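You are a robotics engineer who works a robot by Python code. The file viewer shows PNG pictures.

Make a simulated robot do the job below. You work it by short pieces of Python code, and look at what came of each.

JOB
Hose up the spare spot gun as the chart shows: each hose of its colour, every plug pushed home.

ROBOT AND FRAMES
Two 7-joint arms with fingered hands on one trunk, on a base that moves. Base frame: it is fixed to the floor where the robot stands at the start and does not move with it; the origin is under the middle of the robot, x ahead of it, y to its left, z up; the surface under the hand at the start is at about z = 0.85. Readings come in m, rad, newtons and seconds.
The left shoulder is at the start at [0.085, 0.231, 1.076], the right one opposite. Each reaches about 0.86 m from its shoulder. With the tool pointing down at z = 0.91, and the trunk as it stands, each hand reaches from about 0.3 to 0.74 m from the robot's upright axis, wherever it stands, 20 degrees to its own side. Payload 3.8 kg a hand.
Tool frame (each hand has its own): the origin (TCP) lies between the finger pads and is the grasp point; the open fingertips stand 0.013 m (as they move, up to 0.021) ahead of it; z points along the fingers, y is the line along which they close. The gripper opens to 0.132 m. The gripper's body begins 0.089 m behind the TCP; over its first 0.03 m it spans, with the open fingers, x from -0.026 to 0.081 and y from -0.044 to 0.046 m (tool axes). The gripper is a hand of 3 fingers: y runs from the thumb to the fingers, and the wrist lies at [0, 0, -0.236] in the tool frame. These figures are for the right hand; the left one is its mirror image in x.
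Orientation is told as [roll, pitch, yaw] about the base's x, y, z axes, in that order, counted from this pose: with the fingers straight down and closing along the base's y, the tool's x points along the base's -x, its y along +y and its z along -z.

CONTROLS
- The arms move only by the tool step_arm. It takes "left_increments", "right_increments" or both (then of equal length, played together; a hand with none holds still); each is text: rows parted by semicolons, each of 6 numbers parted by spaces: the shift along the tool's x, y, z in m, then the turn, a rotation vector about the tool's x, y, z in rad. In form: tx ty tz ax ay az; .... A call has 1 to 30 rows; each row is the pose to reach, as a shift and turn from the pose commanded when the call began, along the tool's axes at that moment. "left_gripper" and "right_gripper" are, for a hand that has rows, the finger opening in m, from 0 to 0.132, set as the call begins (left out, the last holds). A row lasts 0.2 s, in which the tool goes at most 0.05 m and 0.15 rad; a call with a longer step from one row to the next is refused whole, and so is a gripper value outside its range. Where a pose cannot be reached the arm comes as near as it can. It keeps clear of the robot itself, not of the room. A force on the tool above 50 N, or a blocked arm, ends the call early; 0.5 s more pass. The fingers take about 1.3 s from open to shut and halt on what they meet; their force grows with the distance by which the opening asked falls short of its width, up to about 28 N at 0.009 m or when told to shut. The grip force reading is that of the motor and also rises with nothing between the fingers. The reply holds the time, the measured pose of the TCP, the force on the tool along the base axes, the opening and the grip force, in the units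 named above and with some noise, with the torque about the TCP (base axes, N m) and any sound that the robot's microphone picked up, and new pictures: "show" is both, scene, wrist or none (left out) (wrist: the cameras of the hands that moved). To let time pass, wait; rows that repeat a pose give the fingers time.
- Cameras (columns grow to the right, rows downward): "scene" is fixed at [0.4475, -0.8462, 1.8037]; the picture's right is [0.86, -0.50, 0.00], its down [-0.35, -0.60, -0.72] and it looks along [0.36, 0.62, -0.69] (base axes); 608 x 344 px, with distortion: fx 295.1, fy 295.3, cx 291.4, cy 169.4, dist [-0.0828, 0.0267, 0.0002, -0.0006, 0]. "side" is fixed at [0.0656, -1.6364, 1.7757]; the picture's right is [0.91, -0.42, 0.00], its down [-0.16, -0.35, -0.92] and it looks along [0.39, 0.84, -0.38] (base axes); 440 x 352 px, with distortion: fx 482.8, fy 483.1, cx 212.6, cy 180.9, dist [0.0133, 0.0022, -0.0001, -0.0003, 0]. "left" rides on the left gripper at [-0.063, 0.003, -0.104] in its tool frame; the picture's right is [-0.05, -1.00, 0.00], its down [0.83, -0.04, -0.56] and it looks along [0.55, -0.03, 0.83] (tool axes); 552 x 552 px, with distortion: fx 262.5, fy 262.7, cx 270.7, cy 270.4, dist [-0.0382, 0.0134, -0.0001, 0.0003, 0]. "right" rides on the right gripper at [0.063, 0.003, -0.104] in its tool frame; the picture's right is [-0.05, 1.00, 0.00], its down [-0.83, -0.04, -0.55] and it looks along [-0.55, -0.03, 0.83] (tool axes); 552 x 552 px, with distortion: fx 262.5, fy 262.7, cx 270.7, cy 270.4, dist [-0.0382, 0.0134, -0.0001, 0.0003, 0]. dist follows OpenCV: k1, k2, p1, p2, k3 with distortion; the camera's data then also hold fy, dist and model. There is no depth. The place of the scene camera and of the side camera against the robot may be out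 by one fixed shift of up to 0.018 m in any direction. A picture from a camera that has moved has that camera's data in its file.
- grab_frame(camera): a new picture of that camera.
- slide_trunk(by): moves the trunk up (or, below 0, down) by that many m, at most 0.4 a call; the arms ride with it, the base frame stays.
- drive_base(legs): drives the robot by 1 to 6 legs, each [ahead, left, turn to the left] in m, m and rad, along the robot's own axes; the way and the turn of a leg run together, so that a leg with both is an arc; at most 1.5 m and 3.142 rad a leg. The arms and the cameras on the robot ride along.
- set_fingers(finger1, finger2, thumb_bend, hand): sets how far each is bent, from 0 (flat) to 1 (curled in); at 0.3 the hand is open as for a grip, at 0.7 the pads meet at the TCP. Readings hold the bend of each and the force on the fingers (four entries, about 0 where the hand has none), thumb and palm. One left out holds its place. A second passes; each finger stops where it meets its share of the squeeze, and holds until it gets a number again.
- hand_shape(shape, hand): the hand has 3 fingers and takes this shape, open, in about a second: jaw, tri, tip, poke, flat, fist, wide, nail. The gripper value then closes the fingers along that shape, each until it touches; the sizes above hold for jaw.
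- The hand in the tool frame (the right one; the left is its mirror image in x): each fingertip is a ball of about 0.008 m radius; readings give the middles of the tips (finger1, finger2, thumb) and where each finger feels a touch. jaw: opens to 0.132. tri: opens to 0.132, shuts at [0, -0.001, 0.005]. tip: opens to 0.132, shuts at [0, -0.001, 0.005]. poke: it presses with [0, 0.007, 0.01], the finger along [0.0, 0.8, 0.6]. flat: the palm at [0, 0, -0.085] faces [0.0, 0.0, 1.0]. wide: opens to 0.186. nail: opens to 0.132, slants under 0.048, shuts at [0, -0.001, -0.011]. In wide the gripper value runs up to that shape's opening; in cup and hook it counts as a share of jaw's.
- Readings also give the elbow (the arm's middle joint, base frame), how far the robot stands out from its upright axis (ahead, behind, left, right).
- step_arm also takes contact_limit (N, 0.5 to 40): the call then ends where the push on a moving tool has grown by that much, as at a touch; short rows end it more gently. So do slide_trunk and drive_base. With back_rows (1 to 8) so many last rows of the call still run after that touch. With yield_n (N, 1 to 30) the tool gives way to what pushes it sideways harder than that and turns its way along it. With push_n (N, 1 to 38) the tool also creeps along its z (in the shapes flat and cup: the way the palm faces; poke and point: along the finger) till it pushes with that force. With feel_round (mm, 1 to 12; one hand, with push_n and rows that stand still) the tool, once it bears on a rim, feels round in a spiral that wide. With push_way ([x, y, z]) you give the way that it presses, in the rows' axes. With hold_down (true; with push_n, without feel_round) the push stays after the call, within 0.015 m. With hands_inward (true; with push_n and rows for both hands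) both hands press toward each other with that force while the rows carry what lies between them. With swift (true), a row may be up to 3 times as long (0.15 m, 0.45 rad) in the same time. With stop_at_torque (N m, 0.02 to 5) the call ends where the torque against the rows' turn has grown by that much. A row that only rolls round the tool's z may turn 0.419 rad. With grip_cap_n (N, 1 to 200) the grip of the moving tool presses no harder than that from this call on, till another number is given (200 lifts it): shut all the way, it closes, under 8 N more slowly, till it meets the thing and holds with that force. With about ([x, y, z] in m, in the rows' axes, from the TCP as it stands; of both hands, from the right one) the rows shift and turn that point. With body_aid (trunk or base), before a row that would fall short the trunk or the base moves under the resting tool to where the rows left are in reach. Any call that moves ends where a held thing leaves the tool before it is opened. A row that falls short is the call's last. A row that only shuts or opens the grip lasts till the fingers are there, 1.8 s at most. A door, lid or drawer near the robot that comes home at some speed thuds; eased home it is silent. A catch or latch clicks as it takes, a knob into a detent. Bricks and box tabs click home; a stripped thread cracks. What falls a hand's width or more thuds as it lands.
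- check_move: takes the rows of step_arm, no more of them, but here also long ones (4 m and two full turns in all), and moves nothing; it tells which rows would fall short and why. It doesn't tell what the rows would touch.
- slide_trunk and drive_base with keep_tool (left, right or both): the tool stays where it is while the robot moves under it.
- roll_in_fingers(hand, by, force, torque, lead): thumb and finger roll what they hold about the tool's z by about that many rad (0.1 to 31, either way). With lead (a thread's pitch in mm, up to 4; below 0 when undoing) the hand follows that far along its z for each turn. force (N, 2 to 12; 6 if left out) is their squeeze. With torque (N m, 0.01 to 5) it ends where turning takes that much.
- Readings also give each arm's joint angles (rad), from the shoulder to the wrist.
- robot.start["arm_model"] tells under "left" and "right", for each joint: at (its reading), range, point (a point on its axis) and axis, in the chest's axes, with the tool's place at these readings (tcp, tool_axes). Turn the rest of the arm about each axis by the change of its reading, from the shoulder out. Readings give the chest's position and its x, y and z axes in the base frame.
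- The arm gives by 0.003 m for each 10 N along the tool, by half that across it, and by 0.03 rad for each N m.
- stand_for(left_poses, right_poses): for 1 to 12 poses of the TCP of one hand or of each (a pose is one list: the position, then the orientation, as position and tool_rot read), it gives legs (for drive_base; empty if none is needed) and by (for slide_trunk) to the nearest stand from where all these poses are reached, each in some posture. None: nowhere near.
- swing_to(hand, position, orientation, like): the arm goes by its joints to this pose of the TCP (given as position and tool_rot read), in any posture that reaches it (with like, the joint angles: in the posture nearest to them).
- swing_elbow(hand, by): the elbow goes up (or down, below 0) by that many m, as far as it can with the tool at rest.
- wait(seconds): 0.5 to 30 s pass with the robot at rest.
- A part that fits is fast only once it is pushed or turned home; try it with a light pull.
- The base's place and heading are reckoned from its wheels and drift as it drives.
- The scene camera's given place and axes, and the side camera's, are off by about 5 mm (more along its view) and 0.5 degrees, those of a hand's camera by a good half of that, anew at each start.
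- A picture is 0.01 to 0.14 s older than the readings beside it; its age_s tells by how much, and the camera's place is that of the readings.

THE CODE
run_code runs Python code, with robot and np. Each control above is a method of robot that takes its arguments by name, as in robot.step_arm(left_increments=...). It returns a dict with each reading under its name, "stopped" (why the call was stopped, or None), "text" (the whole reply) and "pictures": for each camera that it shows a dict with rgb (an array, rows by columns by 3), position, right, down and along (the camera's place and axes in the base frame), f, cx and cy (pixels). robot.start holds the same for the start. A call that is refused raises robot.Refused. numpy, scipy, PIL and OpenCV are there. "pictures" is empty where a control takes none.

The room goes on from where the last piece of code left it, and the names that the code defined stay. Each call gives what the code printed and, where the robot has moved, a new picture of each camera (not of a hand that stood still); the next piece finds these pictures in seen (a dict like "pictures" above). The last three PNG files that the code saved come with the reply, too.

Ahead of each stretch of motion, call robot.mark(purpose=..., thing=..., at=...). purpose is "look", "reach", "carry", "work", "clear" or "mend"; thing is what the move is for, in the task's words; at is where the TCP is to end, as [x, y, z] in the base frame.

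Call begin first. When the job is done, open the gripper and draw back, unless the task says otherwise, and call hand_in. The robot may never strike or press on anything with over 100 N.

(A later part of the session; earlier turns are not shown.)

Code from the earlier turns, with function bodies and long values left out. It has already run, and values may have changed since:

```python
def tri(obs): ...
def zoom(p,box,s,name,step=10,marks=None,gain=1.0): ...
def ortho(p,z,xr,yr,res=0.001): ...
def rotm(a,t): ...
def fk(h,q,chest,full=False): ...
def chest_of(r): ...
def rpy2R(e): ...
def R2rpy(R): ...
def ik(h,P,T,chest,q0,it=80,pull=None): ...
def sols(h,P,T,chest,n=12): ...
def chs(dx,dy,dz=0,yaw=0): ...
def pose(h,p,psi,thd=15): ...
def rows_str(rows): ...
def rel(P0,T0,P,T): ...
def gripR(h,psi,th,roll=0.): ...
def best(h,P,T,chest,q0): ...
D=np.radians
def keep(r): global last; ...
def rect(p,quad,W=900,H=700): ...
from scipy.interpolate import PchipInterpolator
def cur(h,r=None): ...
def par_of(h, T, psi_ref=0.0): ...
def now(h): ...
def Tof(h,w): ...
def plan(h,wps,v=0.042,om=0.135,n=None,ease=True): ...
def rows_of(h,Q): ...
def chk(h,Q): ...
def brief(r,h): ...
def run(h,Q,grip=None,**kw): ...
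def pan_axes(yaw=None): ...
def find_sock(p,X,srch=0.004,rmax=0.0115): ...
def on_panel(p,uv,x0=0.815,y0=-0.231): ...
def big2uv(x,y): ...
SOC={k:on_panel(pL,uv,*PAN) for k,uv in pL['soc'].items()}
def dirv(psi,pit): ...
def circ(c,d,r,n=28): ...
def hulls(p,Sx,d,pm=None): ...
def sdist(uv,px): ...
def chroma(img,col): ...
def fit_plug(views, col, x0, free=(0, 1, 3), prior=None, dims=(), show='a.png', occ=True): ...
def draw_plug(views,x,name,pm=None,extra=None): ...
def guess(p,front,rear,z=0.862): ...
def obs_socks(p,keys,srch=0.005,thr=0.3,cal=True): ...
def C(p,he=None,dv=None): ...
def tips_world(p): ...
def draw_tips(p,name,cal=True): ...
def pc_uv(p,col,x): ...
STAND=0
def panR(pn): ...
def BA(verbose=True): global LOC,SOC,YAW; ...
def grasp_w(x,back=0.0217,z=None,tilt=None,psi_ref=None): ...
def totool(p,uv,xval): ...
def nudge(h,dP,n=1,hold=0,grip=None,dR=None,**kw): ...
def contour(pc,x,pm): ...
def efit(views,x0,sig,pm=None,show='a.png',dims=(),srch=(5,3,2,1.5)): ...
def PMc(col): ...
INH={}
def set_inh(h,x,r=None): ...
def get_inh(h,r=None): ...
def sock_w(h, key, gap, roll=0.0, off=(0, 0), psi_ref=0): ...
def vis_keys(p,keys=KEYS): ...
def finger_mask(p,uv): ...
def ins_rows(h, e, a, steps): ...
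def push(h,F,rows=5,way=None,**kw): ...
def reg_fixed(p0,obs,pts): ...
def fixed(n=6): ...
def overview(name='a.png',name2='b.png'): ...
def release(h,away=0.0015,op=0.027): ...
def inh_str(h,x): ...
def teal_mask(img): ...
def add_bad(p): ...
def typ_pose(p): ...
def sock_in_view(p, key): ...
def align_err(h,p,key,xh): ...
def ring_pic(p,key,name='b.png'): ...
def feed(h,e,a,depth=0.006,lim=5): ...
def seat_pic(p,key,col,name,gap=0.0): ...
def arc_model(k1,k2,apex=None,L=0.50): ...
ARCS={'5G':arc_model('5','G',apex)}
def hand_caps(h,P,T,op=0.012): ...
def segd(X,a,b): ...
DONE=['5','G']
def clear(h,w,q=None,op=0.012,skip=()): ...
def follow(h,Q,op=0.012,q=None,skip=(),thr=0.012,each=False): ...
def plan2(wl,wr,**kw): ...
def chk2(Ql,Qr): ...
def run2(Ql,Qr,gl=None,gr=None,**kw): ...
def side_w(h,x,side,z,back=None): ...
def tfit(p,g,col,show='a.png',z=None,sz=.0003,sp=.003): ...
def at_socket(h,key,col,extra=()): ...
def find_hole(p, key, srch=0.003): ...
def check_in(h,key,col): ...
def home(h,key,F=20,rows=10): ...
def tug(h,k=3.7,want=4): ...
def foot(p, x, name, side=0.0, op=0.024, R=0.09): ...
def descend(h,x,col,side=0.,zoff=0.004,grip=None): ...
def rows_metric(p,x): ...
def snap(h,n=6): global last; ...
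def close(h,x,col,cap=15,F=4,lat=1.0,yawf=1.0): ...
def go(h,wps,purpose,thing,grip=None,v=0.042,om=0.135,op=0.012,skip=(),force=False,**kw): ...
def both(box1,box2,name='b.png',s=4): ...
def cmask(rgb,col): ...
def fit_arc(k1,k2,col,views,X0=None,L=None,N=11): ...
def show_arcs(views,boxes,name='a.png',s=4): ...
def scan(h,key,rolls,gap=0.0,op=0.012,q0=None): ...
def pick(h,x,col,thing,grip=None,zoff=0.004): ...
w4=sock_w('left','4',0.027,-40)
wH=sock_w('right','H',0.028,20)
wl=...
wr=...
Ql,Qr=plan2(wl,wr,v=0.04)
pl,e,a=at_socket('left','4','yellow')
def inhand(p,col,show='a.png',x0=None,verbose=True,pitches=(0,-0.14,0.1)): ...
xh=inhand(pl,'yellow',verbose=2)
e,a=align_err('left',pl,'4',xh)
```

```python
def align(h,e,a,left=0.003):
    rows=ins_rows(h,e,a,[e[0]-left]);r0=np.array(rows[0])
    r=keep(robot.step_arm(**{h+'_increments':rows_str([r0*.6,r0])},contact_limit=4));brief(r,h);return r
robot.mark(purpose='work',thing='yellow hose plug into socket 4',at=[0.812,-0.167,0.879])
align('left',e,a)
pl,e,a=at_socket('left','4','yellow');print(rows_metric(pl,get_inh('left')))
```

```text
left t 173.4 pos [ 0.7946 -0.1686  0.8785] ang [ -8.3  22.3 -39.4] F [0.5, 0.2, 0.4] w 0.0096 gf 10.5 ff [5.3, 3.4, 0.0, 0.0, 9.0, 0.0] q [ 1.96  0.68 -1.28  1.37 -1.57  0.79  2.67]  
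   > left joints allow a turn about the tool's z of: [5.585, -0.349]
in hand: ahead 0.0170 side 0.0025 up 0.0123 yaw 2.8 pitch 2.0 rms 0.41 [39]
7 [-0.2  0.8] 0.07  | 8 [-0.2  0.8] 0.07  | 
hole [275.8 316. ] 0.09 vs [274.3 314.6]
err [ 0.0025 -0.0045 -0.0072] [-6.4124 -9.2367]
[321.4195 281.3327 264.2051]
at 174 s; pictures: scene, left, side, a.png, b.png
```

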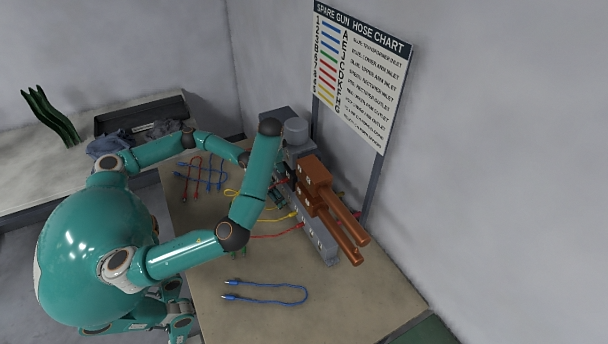

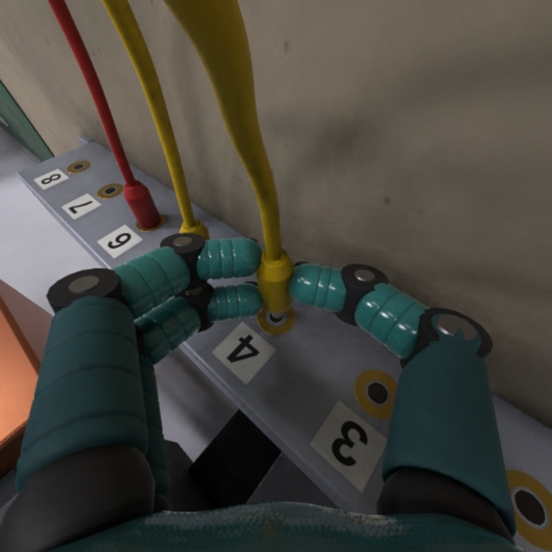

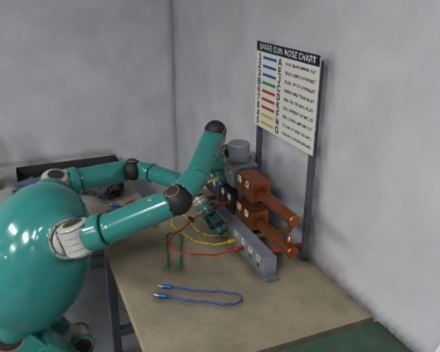

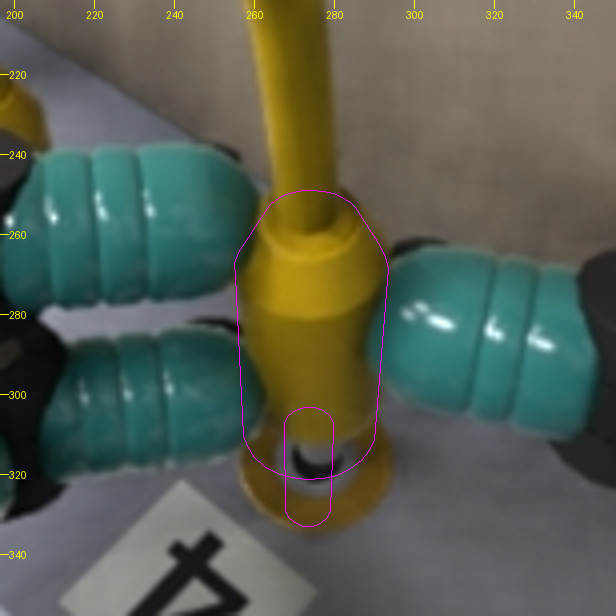

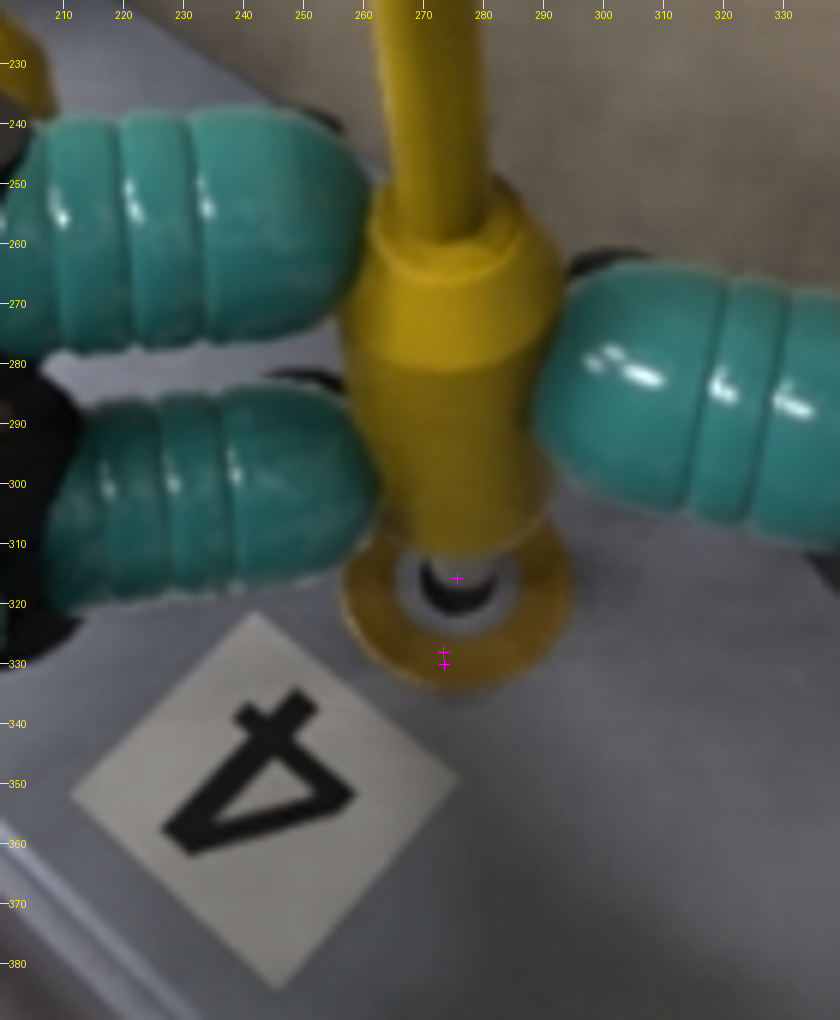

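```python
def inh_x0(h):
    G=gripR(h,0,D(10));s,d=INH[h];d=G@d;return np.r_[G@s,np.arctan2(d[1],d[0]),np.arcsin(d[2])]
def track(p,col,show=None,x0=None):
    h=p['hand'];P_,T_=cur(h,p['r']);G=gripR(h,0,D(10));M=G@T_.T
    q=dict(p);q['position']=M@(p['position']-P_)
    for k in ('right','down','along'):q[k]=M@p[k]
    q['r']=dict(p['r']);q['r'][h+'_position']=[0,0,0];q['r'][h+'_tool_rot']=list(R2rpy(G));add_bad(q)
    x=efit([q],inh_x0(h) if x0 is None else np.array(x0,float),[.002,.001,.0008,.04,.05],PMc(col),show=None,srch=(2.2,1.5))
    if show: draw_plug([C(q)],x,show,PMc(col))
    print('in hand: ahead %.4f side %.4f up %.4f yaw %.1f pitch %.1f'%(*x[:3],*np.degrees(x[3:])),'rms %.2f'%efit.rms,efit.n)
    INH[h]=(G.T@x[:3],G.T@dirv(x[3],x[4]));return get_inh(h,p['r'])
def check_in(h,key,col):
    p=snap(h);p['stand']=STAND;xh=track(p,col,'a.png')
    uv,c_=find_hole(p,key);p['soc'][key]=uv
    e,a=align_err(h,p,key,xh);print('ring',uv.round(1),round(c_,2),'err',e,a);ring_pic(p,key);return p,e,a
xh=track(pl,'yellow','c.png',x0=[0.0152,0.0028,0.008,D(4),D(-9.2)]);print(rows_metric(pl,xh))
e,a=align_err('left',pl,'4',xh);print(e,a)
if np.abs(e[1:]).max()<0.002:
    feed('left',e,a*0.5,depth=0.0085);pl,e,a=check_in('left','4','yellow')
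```

```text
in hand: ahead 0.0151 side 0.0030 up 0.0080 yaw 4.5 pitch -8.7 rms 0.42 [38]
[312.8855 281.4299 265.3398]
[ 0.0034 -0.0004 -0.0007] [-0.7566  0.0129]
left t 175.2 pos [ 0.8037 -0.1696  0.8785] ang [ -8.4  22.3 -39.5] F [-4.3, 0.2, 1.1] w 0.0095 gf 15.3 ff [7.1, 6.0, 0.0, 0.1, 11.3, 0.0] q [ 1.96  0.66 -1.27  1.31 -1.54  0.8   2.62]  
   > left joints allow a turn about the tool's z of: [5.585, -0.349]
in hand: ahead 0.0157 side 0.0031 up 0.0082 yaw 4.0 pitch -7.0 rms 0.25 [38]
ring [275.9 309.4] 0.1 err [-0.0066  0.0002 -0.0005] [-1.3258 -1.5347]
at 175 s; pictures: scene, left, side, c.png, a.png, b.png
```

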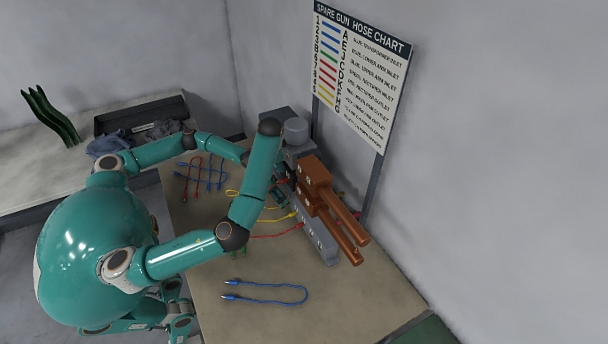

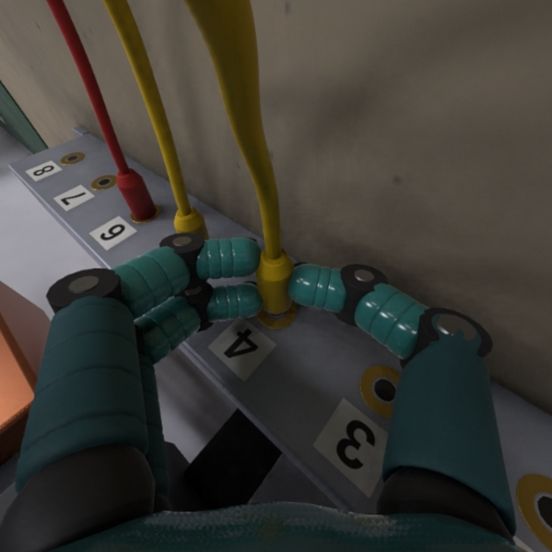

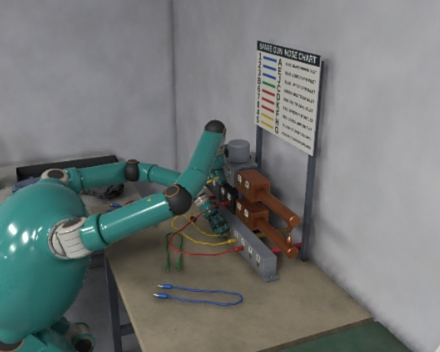

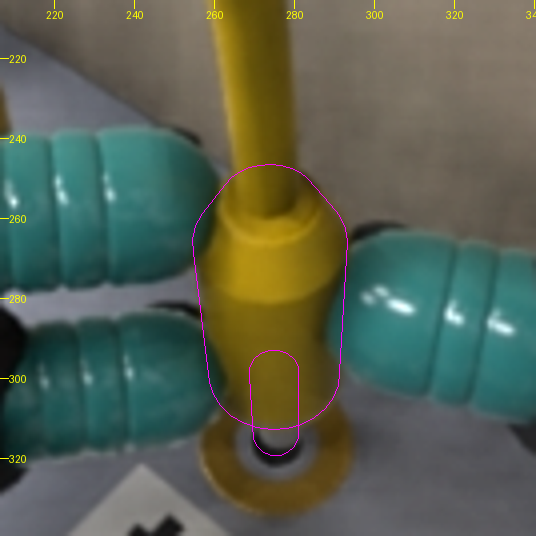

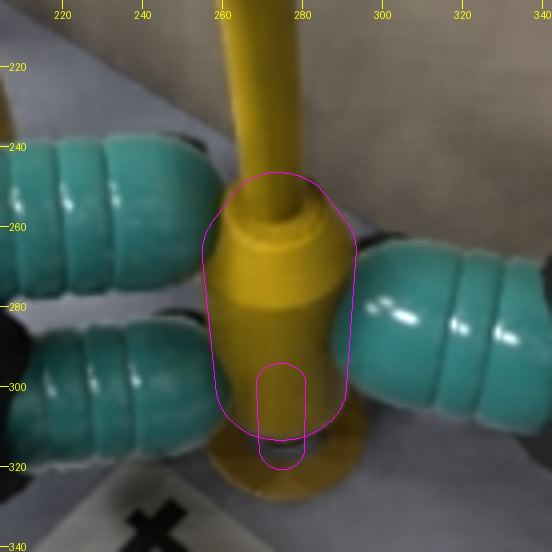

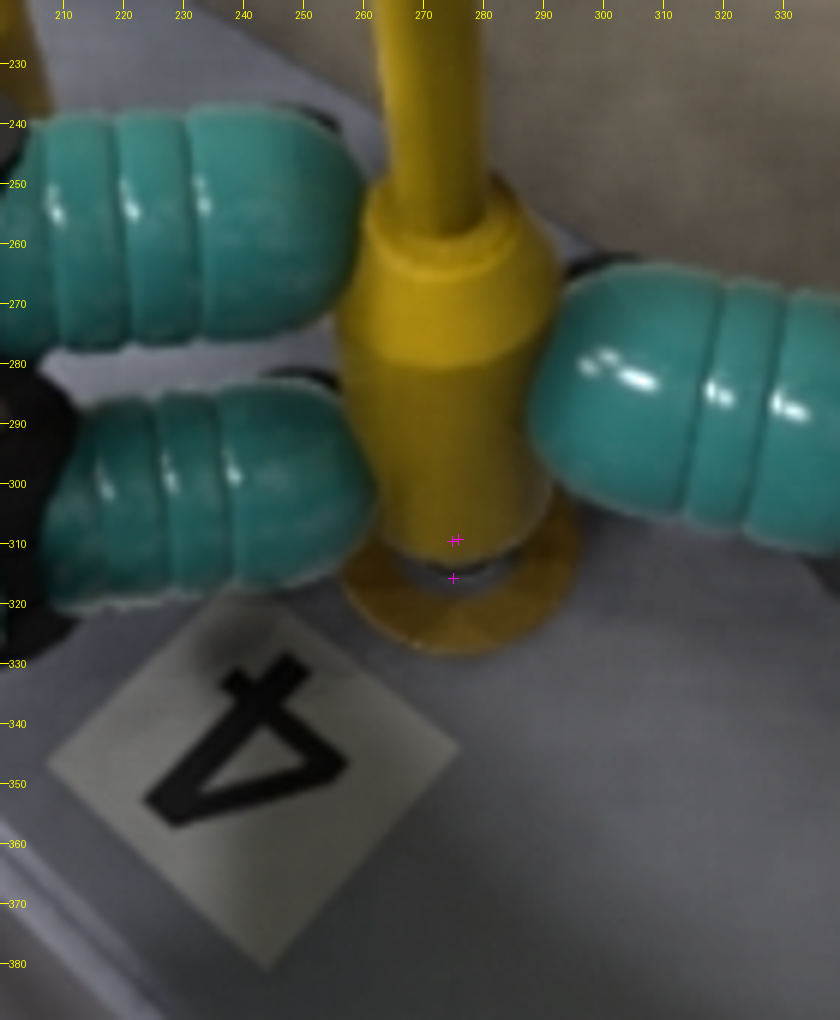

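```python
r,pl=home('left','4');print(r['left_finger forces'])
xh=track(pl,'yellow','a.png');print((SOC['4']-xh[:3])@pan_axes()[0])
```

```text
left t 177.4 pos [ 0.8154 -0.1693  0.8779] ang [ -8.6  21.9 -39.4] F [-19.9, 3.8, -0.5] w 0.0106 gf 15.0 ff [8.1, 18.5, 0.0, 0.1, 16.7, 0.0] q [ 1.96  0.62 -1.25  1.23 -1.5   0.82  2.54]  
   > left joints allow a turn about the tool's z of: [5.411, -0.524]
   > heard: snap
[-12.81, 2.54, 0.63] [-0.01, -0.19, 0.09] [[-0.0088, 0.0079, -0.0122], [0.0136, 0.0064, -0.0061], [0.0012, -0.0086, -0.0095]]
[8.1, 18.5, 0.0, 0.1, 16.7, 0.0]
in hand: ahead 0.0158 side 0.0032 up 0.0084 yaw 4.3 pitch -6.7 rms 0.34 [35]
-0.0019941697724411983
at 178 s; pictures: scene, left, side, b.png, a.png
```

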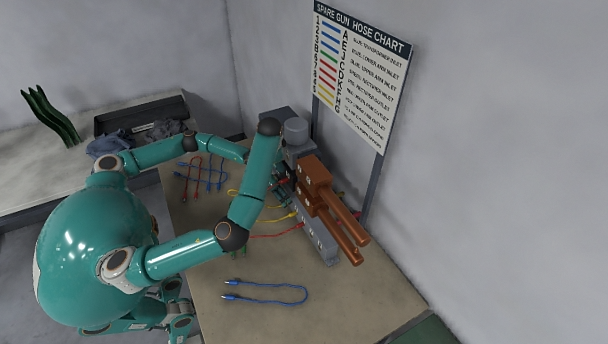

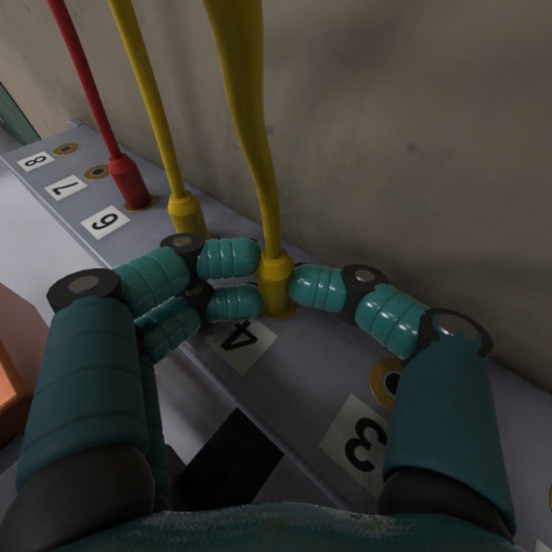

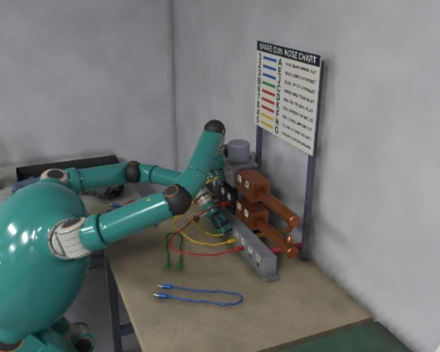

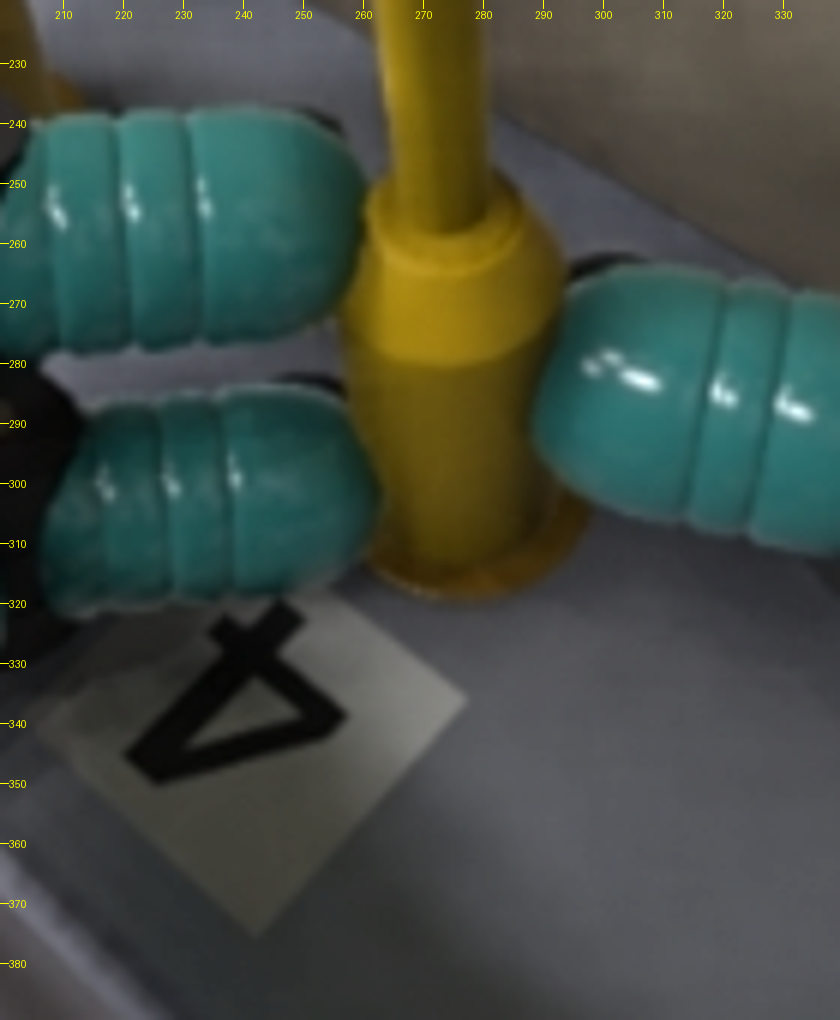

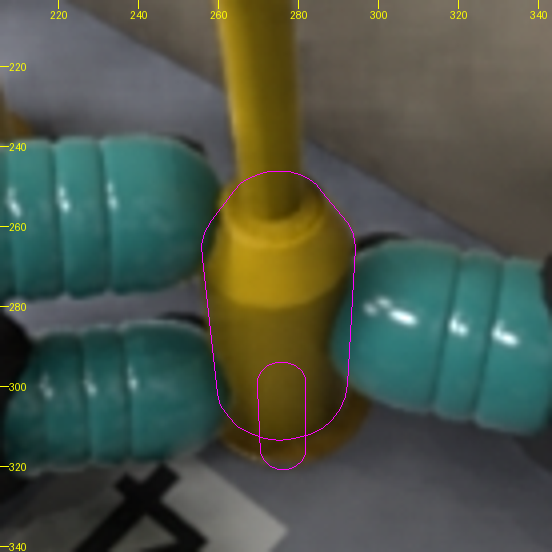

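```python
F2=tug('left',k=2.05)
pr,e,a=at_socket('right','H','yellow');print(rows_metric(pr,get_inh('right')))
```

```text
left t 182.4 pos [ 0.8139 -0.1697  0.8792] ang [ -8.3  22.3 -39.4] F [3.2, -0.3, 1.9] w 0.0093 gf 14.4 ff [5.5, 6.9, 0.1, 0.1, 10.7, 0.0] q [ 1.96  0.64 -1.26  1.26 -1.52  0.81  2.58]  
   > left joints allow a turn about the tool's z of: [5.585, -0.349]
pull 3.2 N, stiffness 2.0
in hand: ahead 0.0188 side -0.0026 up 0.0132 yaw -7.9 pitch 9.6 rms 0.17 [37]
1 [-6.9 -0.3] 0.62 x | 2 [5.9 3. ] 0.56 x | 3 [ 2.1 -0.7] 0.71 x | 4 [-1.7 -1.5] 0.39 x | A [ 0.1 -1.7] 0.34 x | B [ 0.  -1.7] 0.62 x | C [ 0.1 -2.2] 0.47 x | E [ 0.  -2.1] 0.05  | 
hole [273.8 338.4] 0.03 vs [274.  338.8]
err [ 0.0121  0.0057 -0.0019] [ 6.841 -7.848]
[320.0958 273.6207 256.2427]
at 184 s; pictures: scene, side, a.png, b.png
```

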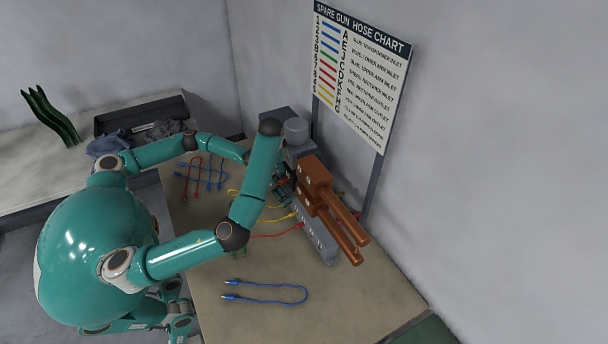

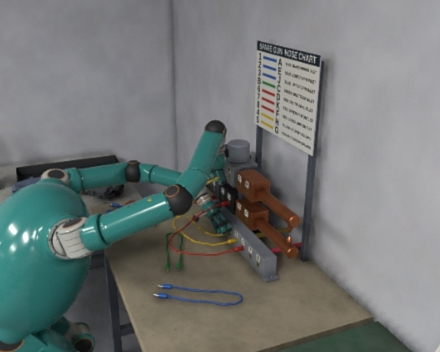

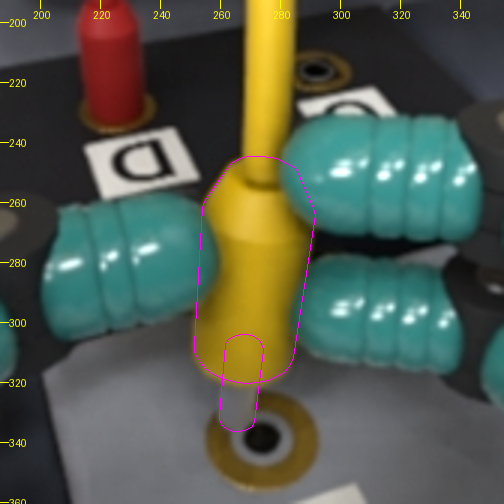

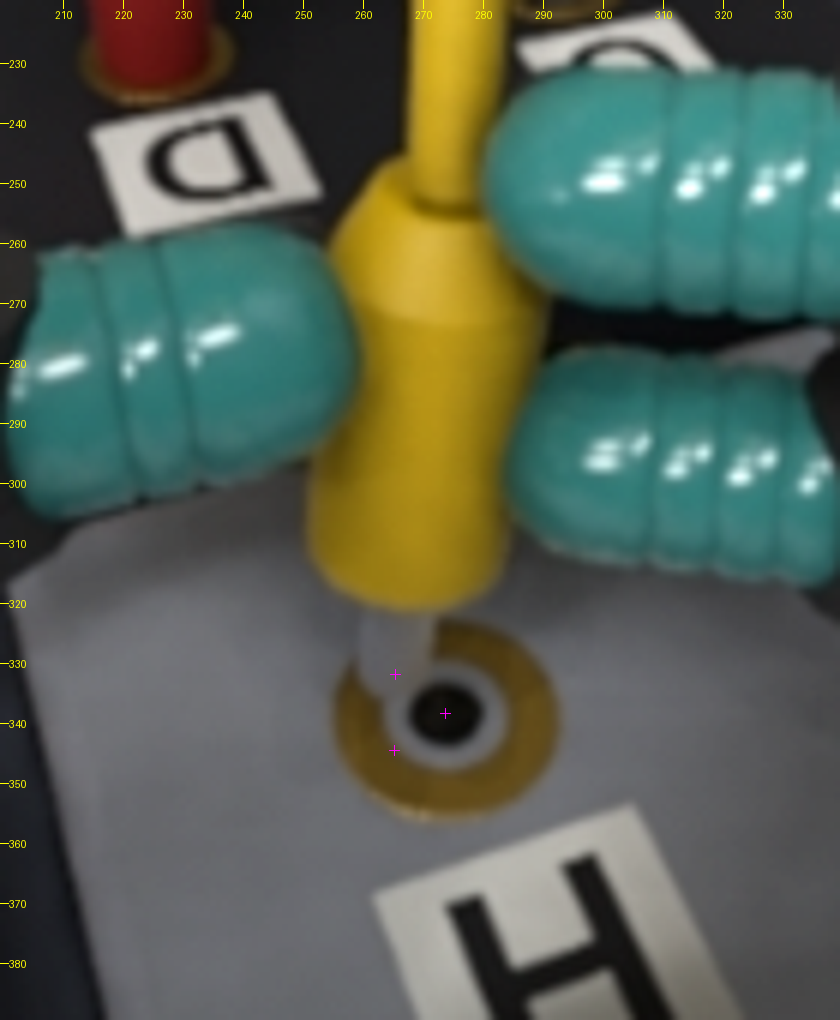

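```python
robot.mark(purpose='clear',thing='yellow hose plug in 4',at=[0.813,-0.17,0.879])
release('left',away=0.0,op=0.024);DONE.append('4')
a_,b_=fixed()
print('cylinder top',tri([(a_,(295.8,123.3)),(b_,(238.2,143.3))]),'radius ~',12.2/295*np.linalg.norm(np.array([.88,-.12,1.25])-a_['position'])*0.98)
print('block',tri([(a_,(284,142.5)),(b_,(226,151.5))]));P_,T_=cur('right');print(T_.T@(tri([(a_,(284,142.5)),(b_,(226,151.5))])[0]-P_))
pl=snap('left');zoom(pl,(200,220,340,390),6,'b.png',gain=1.4)
```

```text
left t 186.0 pos [ 0.8138 -0.1696  0.8792] ang [ -8.4  22.3 -39.5] F [-0.7, -0.1, 0.4] w 0.0224 gf 0.1 ff [0.0, 0.0, 0.0, 0.0, 0.1, 0.0] q [ 1.96  0.64 -1.26  1.26 -1.52  0.81  2.57]  
   > left joints allow a turn about the tool's z of: [5.585, -0.524]
cylinder top (array([ 0.8791, -0.1261,  1.2319]), [array([ 0.3, -0.1]), array([-0.3,  0. ])]) radius ~ 0.04107815096946594
block (array([ 0.7892, -0.2039,  1.2375]), [array([ 0.3, -0. ]), array([-0.3,  0. ])])
[-0.0345 -0.0067 -0.1351]
at 188 s; pictures: scene, left, side, b.png
```

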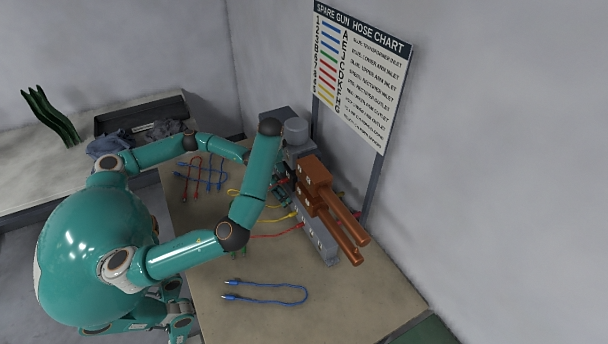

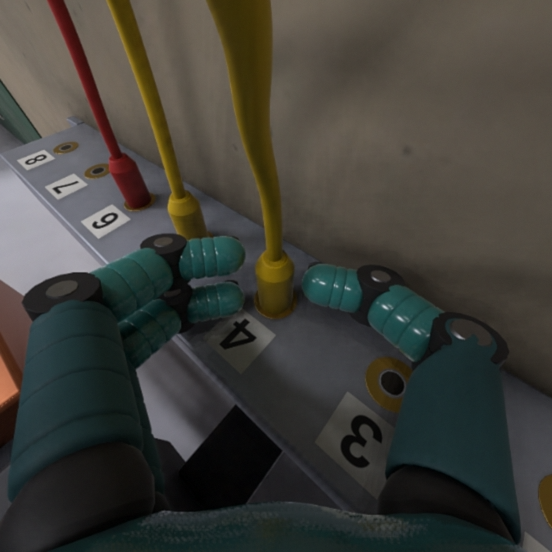

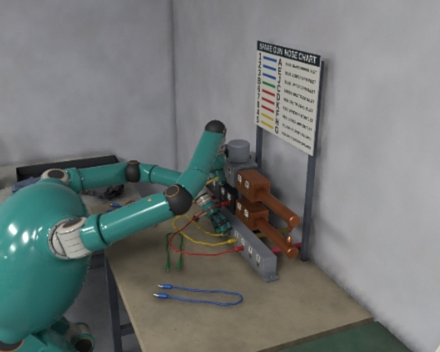

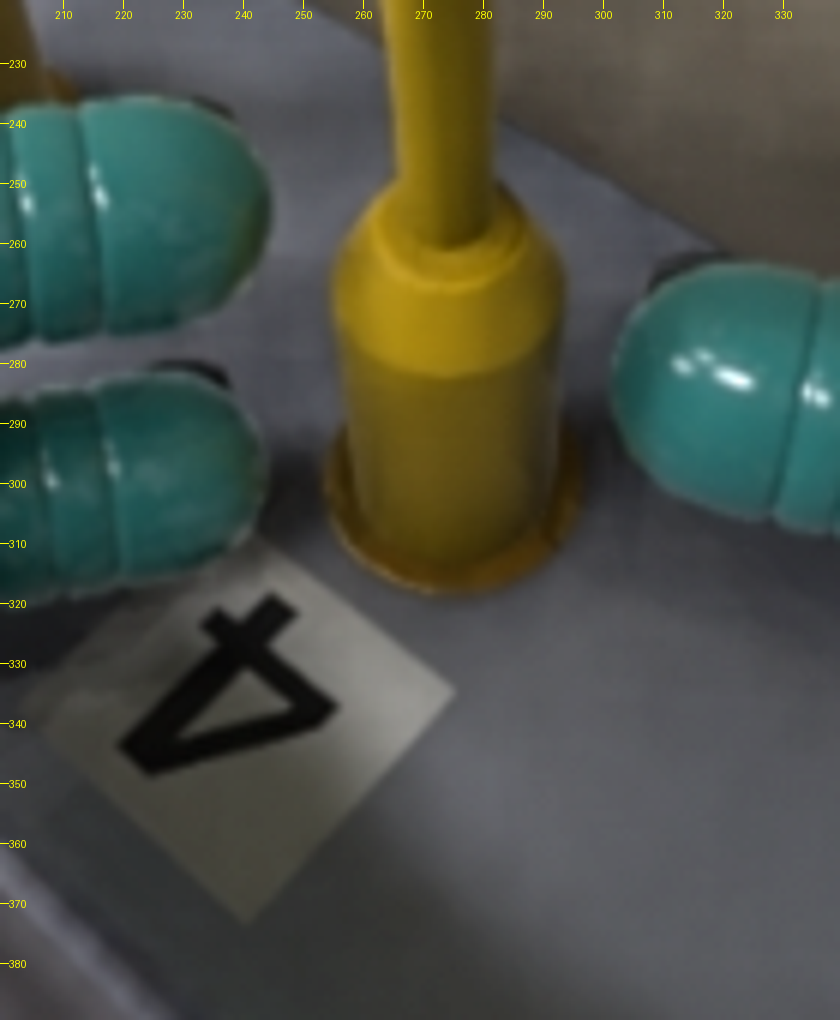

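```python
robot.mark(purpose='work',thing='yellow hose plug into socket H',at=[0.81,-0.15,1.11])
pr,e,a=check_in('right','H','yellow')
align('right',e,a*np.array([0.8,0.75]))
pr,e,a=check_in('right','H','yellow')
```

```text
in hand: ahead 0.0187 side -0.0028 up 0.0137 yaw -8.3 pitch 10.3 rms 0.19 [38]
ring [273.5 338.5] 0.03 err [ 0.0129  0.0061 -0.0027] [ 7.4611 -8.3848]
right t 190.5 pos [ 0.7903 -0.1478  1.1105] ang [ 5.1  5.1 20.6] F [-0.4, -0.1, 0.6] w 0.0086 gf 15.0 ff [3.9, 7.2, 0.1, 0.0, 12.0, 0.1] q [ 2.36  0.82 -1.1   0.82  1.87 -1.81 -0.96]  
   > right joints allow a turn about the tool's z of: [4.014, -1.92]
in hand: ahead 0.0192 side -0.0028 up 0.0143 yaw -8.4 pitch 12.0 rms 0.22 [39]
ring [262.5 333.8] 0.08 err [ 0.0014 -0.0006 -0.0017] [ 1.8113 -3.8137]
at 190 s; pictures: scene, right, side, a.png, b.png
```

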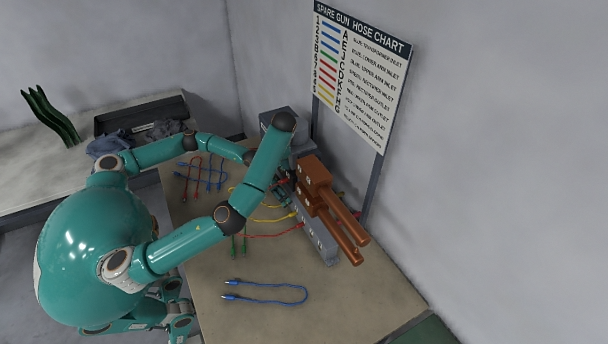

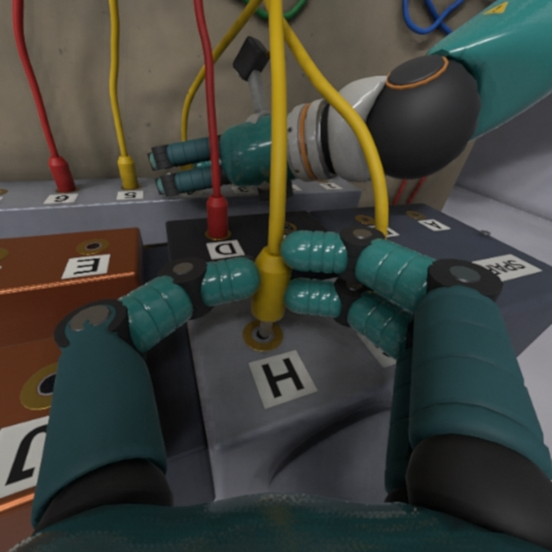

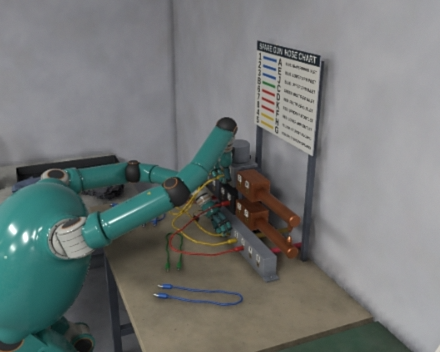

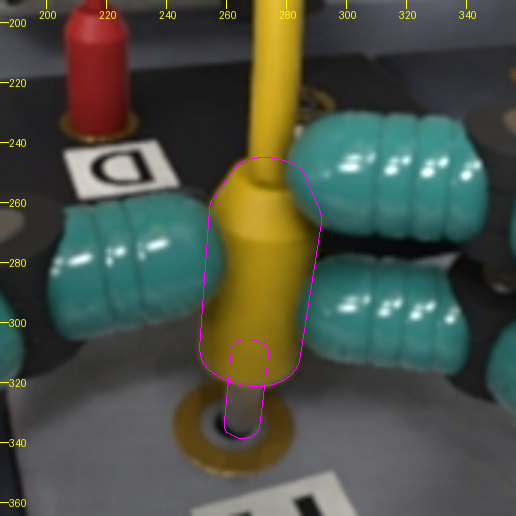

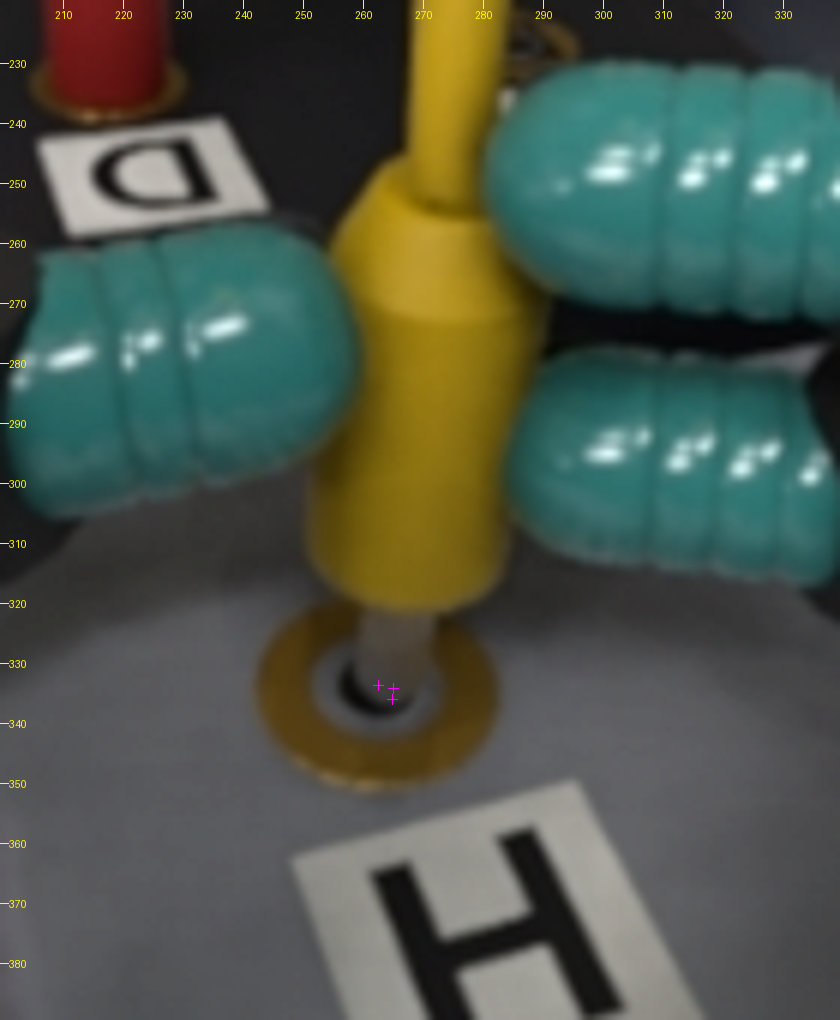

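```python
def put_inh(h,x):
    G=gripR(h,0,D(10));INH[h]=(G.T@np.array(x[:3]),G.T@dirv(D(x[3]),D(x[4])))
put_inh('right',[0.0188,-0.0026,0.0132,-7.9,9.6]);e,a=align_err('right',pr,'H',get_inh('right'));print(e,a)
w=now('right');w[:3]+=pan_axes()[0]*(e[0]+0.016);print(clear('right',w))
feed('right',e,a*0,depth=0.0085);pr,e,a=check_in('right','H','yellow')
```

```text
[ 0.002  -0.0015 -0.0003] [ 0.499 -1.744]
{'5G': (np.float64(0.022009004471324724), 'mid'), '6D': (np.float64(0.09447645013726122), 'tip'), 'p5': (np.float64(0.21414583206170967), 'mid'), 'pG': (np.float64(0.015715709162945235), 'mid'), 'p6': (np.float64(0.22994254584674872), 'mid'), 'pD': (np.float64(0.08870006356781157), 'tip'), 'p4': (np.float64(0.21328539161162982), 'mid'), 'panel': (np.float64(0.002209219378482544), 'tip')}
right t 192.4 pos [ 0.7982 -0.1493  1.1099] ang [ 5.   4.8 20.9] F [1.0, -0.1, -0.5] w 0.0081 gf 14.9 ff [4.8, 7.2, 0.1, 0.0, 12.6, 0.0] q [ 2.37  0.78 -1.1   0.73  1.86 -1.82 -1.01] STOP stopped in row 6 (right hand): the force on the tool changed by as much as was asked; the commanded pose now lies on the row's line, as far along as the tool got
   > right joints allow a turn about the tool's z of: [4.014, -1.92]
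   > stopped in row 6 (right hand): the force on the tool changed by as much as was asked; the commanded pose now lies on the row's line, as far along as the tool got
in hand: ahead 0.0193 side -0.0025 up 0.0140 yaw -7.5 pitch 12.3 rms 0.28 [37]
ring [267.4 323.8] 0.09 err [-0.0072  0.0001 -0.0002] [ 1.1255 -4.0504]
at 192 s; pictures: scene, right, side, a.png, b.png
```

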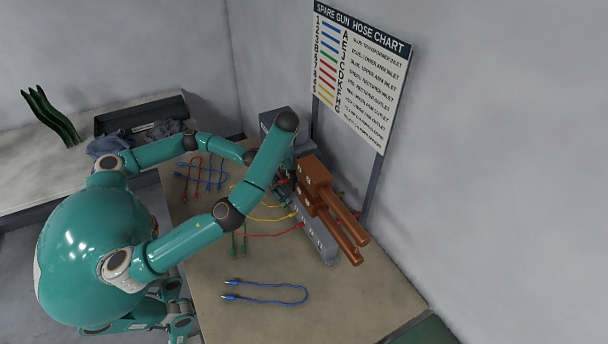

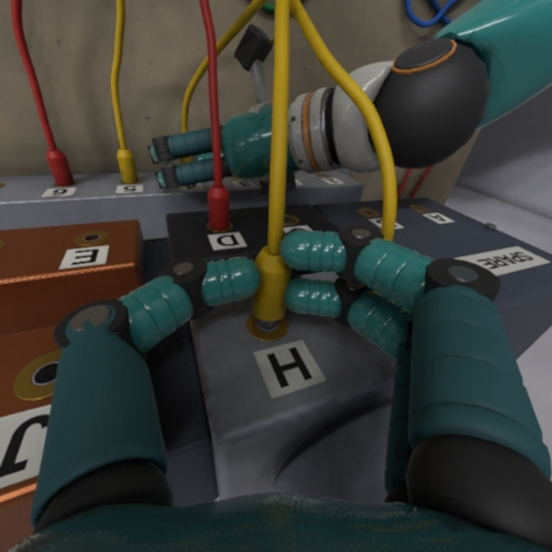

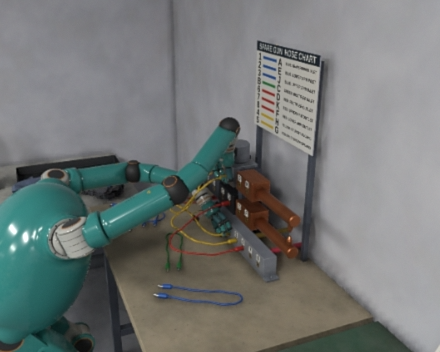

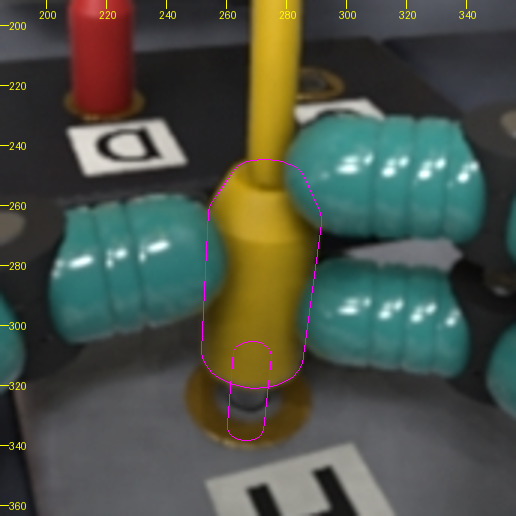

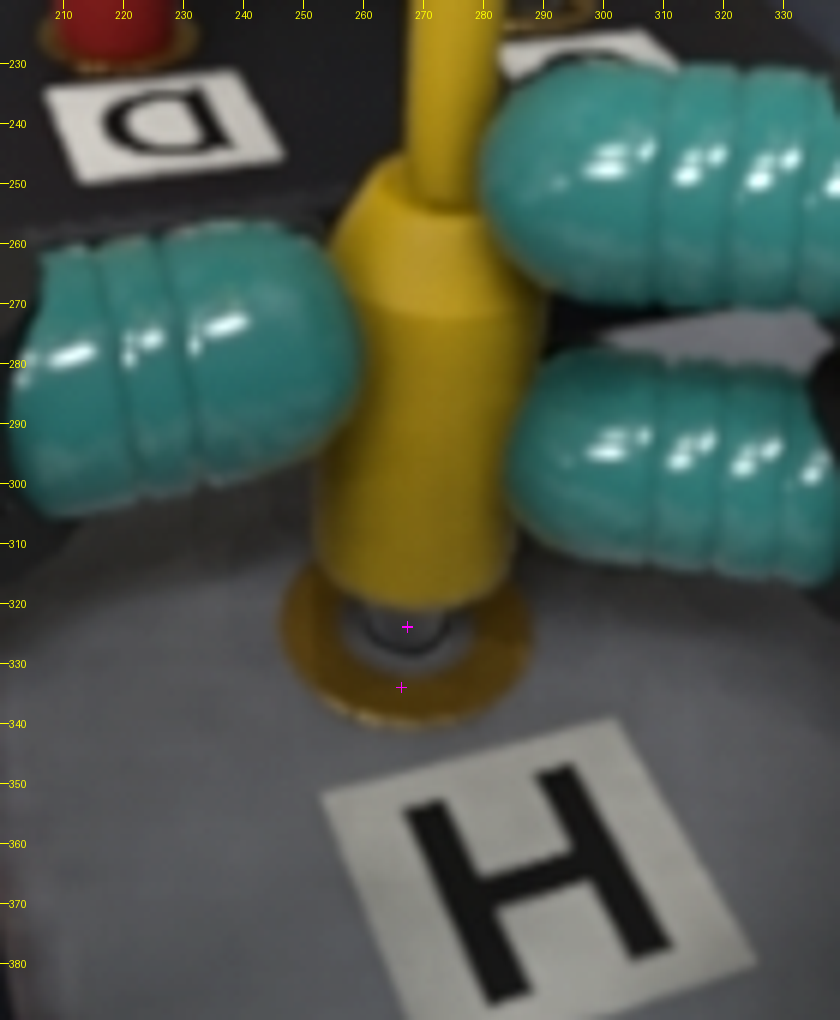

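```python
def seat(h,key,thing,k=2.05):
    r=push(h,20,10);print(r[h+'_mean force'],r[h+'_wrist_torque'],r.get(h+'_touch'))
    if 'snap' not in str(r.get('heard')):
        print('NO SNAP');p=snap(h);zoom(p,(200,220,340,390),6,'b.png',gain=1.4);return False
    n=pan_axes()[0];F=-np.array(r[h+'_wrist_force'])@n
    r=nudge(h,-n*(F+4)/k*1e-3,n=2,hold=1);F2=np.array(r[h+'_wrist_force'])@n;print('pull %.1f N'%F2)
    p=snap(h);zoom(p,(200,220,340,390),6,'b.png',gain=1.4);return F2>2
ok=seat('right','H','yellow');print(ok)
```

```text
right t 194.7 pos [ 0.8093 -0.149   1.1123] ang [ 5.2  4.6 20.8] F [-17.0, -0.2, -1.6] w 0.0074 gf 15.2 ff [8.5, 5.9, 0.0, 0.0, 15.7, 0.0] q [ 2.4   0.7  -1.11  0.54  1.83 -1.85 -1.12]  
   > right joints allow a turn about the tool's z of: [4.189, -1.745]
   > heard: snap
[-11.38, -0.48, -1.38] [0.01, -0.05, -0.09] [[0.0087, 0.0064, -0.0071], [-0.0095, 0.0057, -0.0081], [-0.0015, -0.0078, -0.0077]]
right t 195.5 pos [ 0.8061 -0.1504  1.112 ] ang [ 4.9  5.  20.9] F [7.2, 0.6, 2.5] w 0.0074 gf 15.3 ff [5.1, 8.8, 0.1, 0.1, 13.4, 0.1] q [ 2.38  0.75 -1.1   0.64  1.84 -1.83 -1.06]  
   > right joints allow a turn about the tool's z of: [4.014, -1.92]
pull 7.2 N
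True
at 196 s; pictures: scene, right, side, b.png
```

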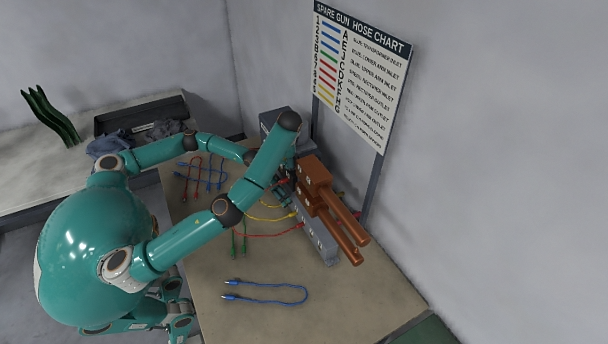

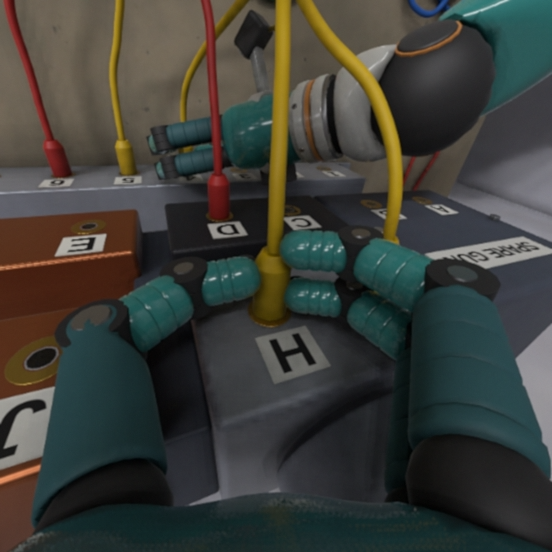

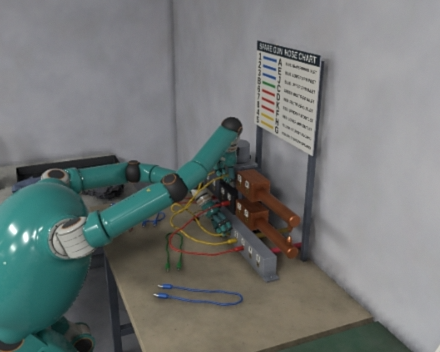

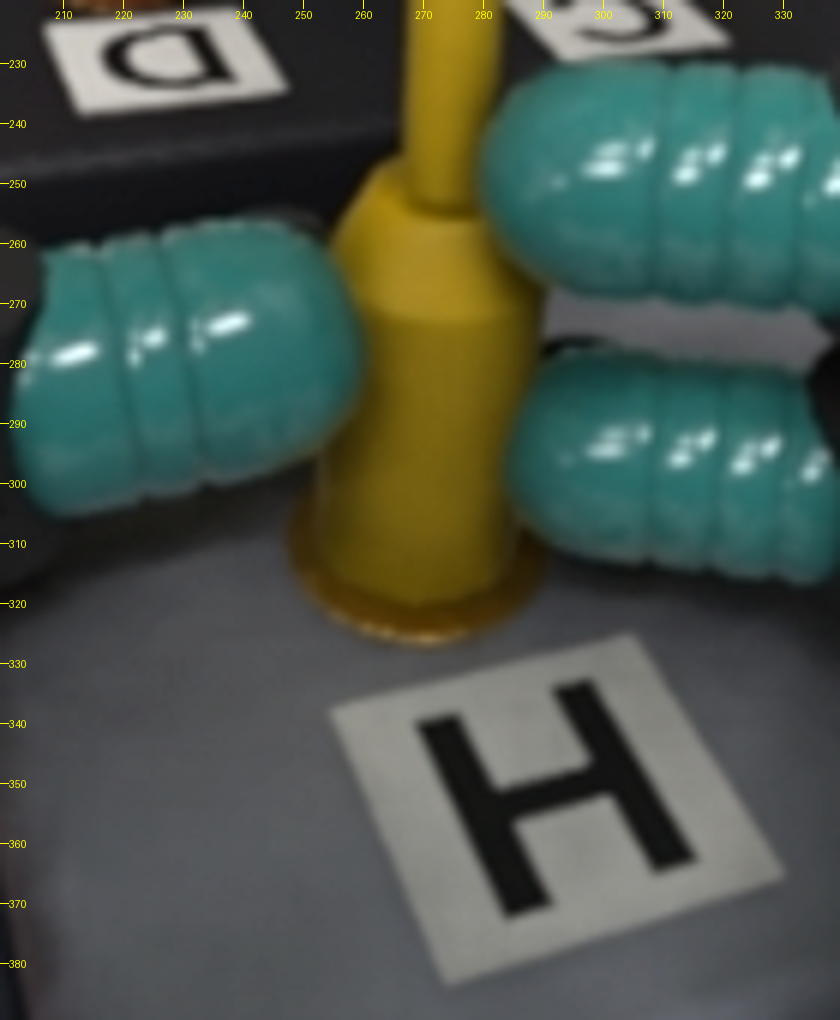

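```python
robot.mark(purpose='clear',thing='yellow hose plug in H',at=[0.806,-0.15,1.112])
release('right',away=0.0015,op=0.024);DONE.append('H')
a_,b_=fixed(10);pl=snap('left');pr=snap('right');V=[a_,b_,C(pl),C(pr)]
def poly(k1,k2,pts):
    n=pan_axes()[0];P=np.array([SOC[k1]-n*.032,SOC[k1]-n*.06]+pts+[SOC[k2]-n*.06,SOC[k2]-n*.032]);t=np.r_[0,np.cumsum(np.linalg.norm(np.diff(P,axis=0),axis=1))]
    return PchipInterpolator(t,P)(np.linspace(0,t[-1],70))
ARCS['4H']=fit_arc('4','H','yellow',V,poly('4','H',[[0.69,-0.13,0.905],[0.63,-0.06,0.95],[0.61,-0.05,1.0],[0.66,-0.11,1.05]]),L=0.5)
show_arcs(V[:2],[(205,135,315,255),(150,160,250,265)],'a.png');show_arcs(V[2:],[(0,0,400,440),(0,0,552,440)],'b.png')
```

```text
right t 196.5 pos [ 0.8057 -0.149   1.1126] ang [ 4.9  4.8 20.8] F [1.1, 0.3, 0.1] w 0.022 gf 0.0 ff [0.1, 0.0, 0.0, 0.0, 0.0, 0.0] q [ 2.38  0.74 -1.1   0.64  1.84 -1.84 -1.06]  
   > right joints allow a turn about the tool's z of: [4.014, -1.92]
4H len 0.502 [[0.796, -0.162, 0.886], [0.75, -0.156, 0.901], [0.712, -0.137, 0.925], [0.665, -0.149, 0.913], [0.64, -0.184, 0.939], [0.626, -0.198, 0.984], [0.634, -0.182, 1.031], [0.672, -0.164, 1.059], [0.711, -0.144, 1.086], [0.758, -0.144, 1.105]]
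at 196 s; pictures: scene, right, side, a.png, b.png
```

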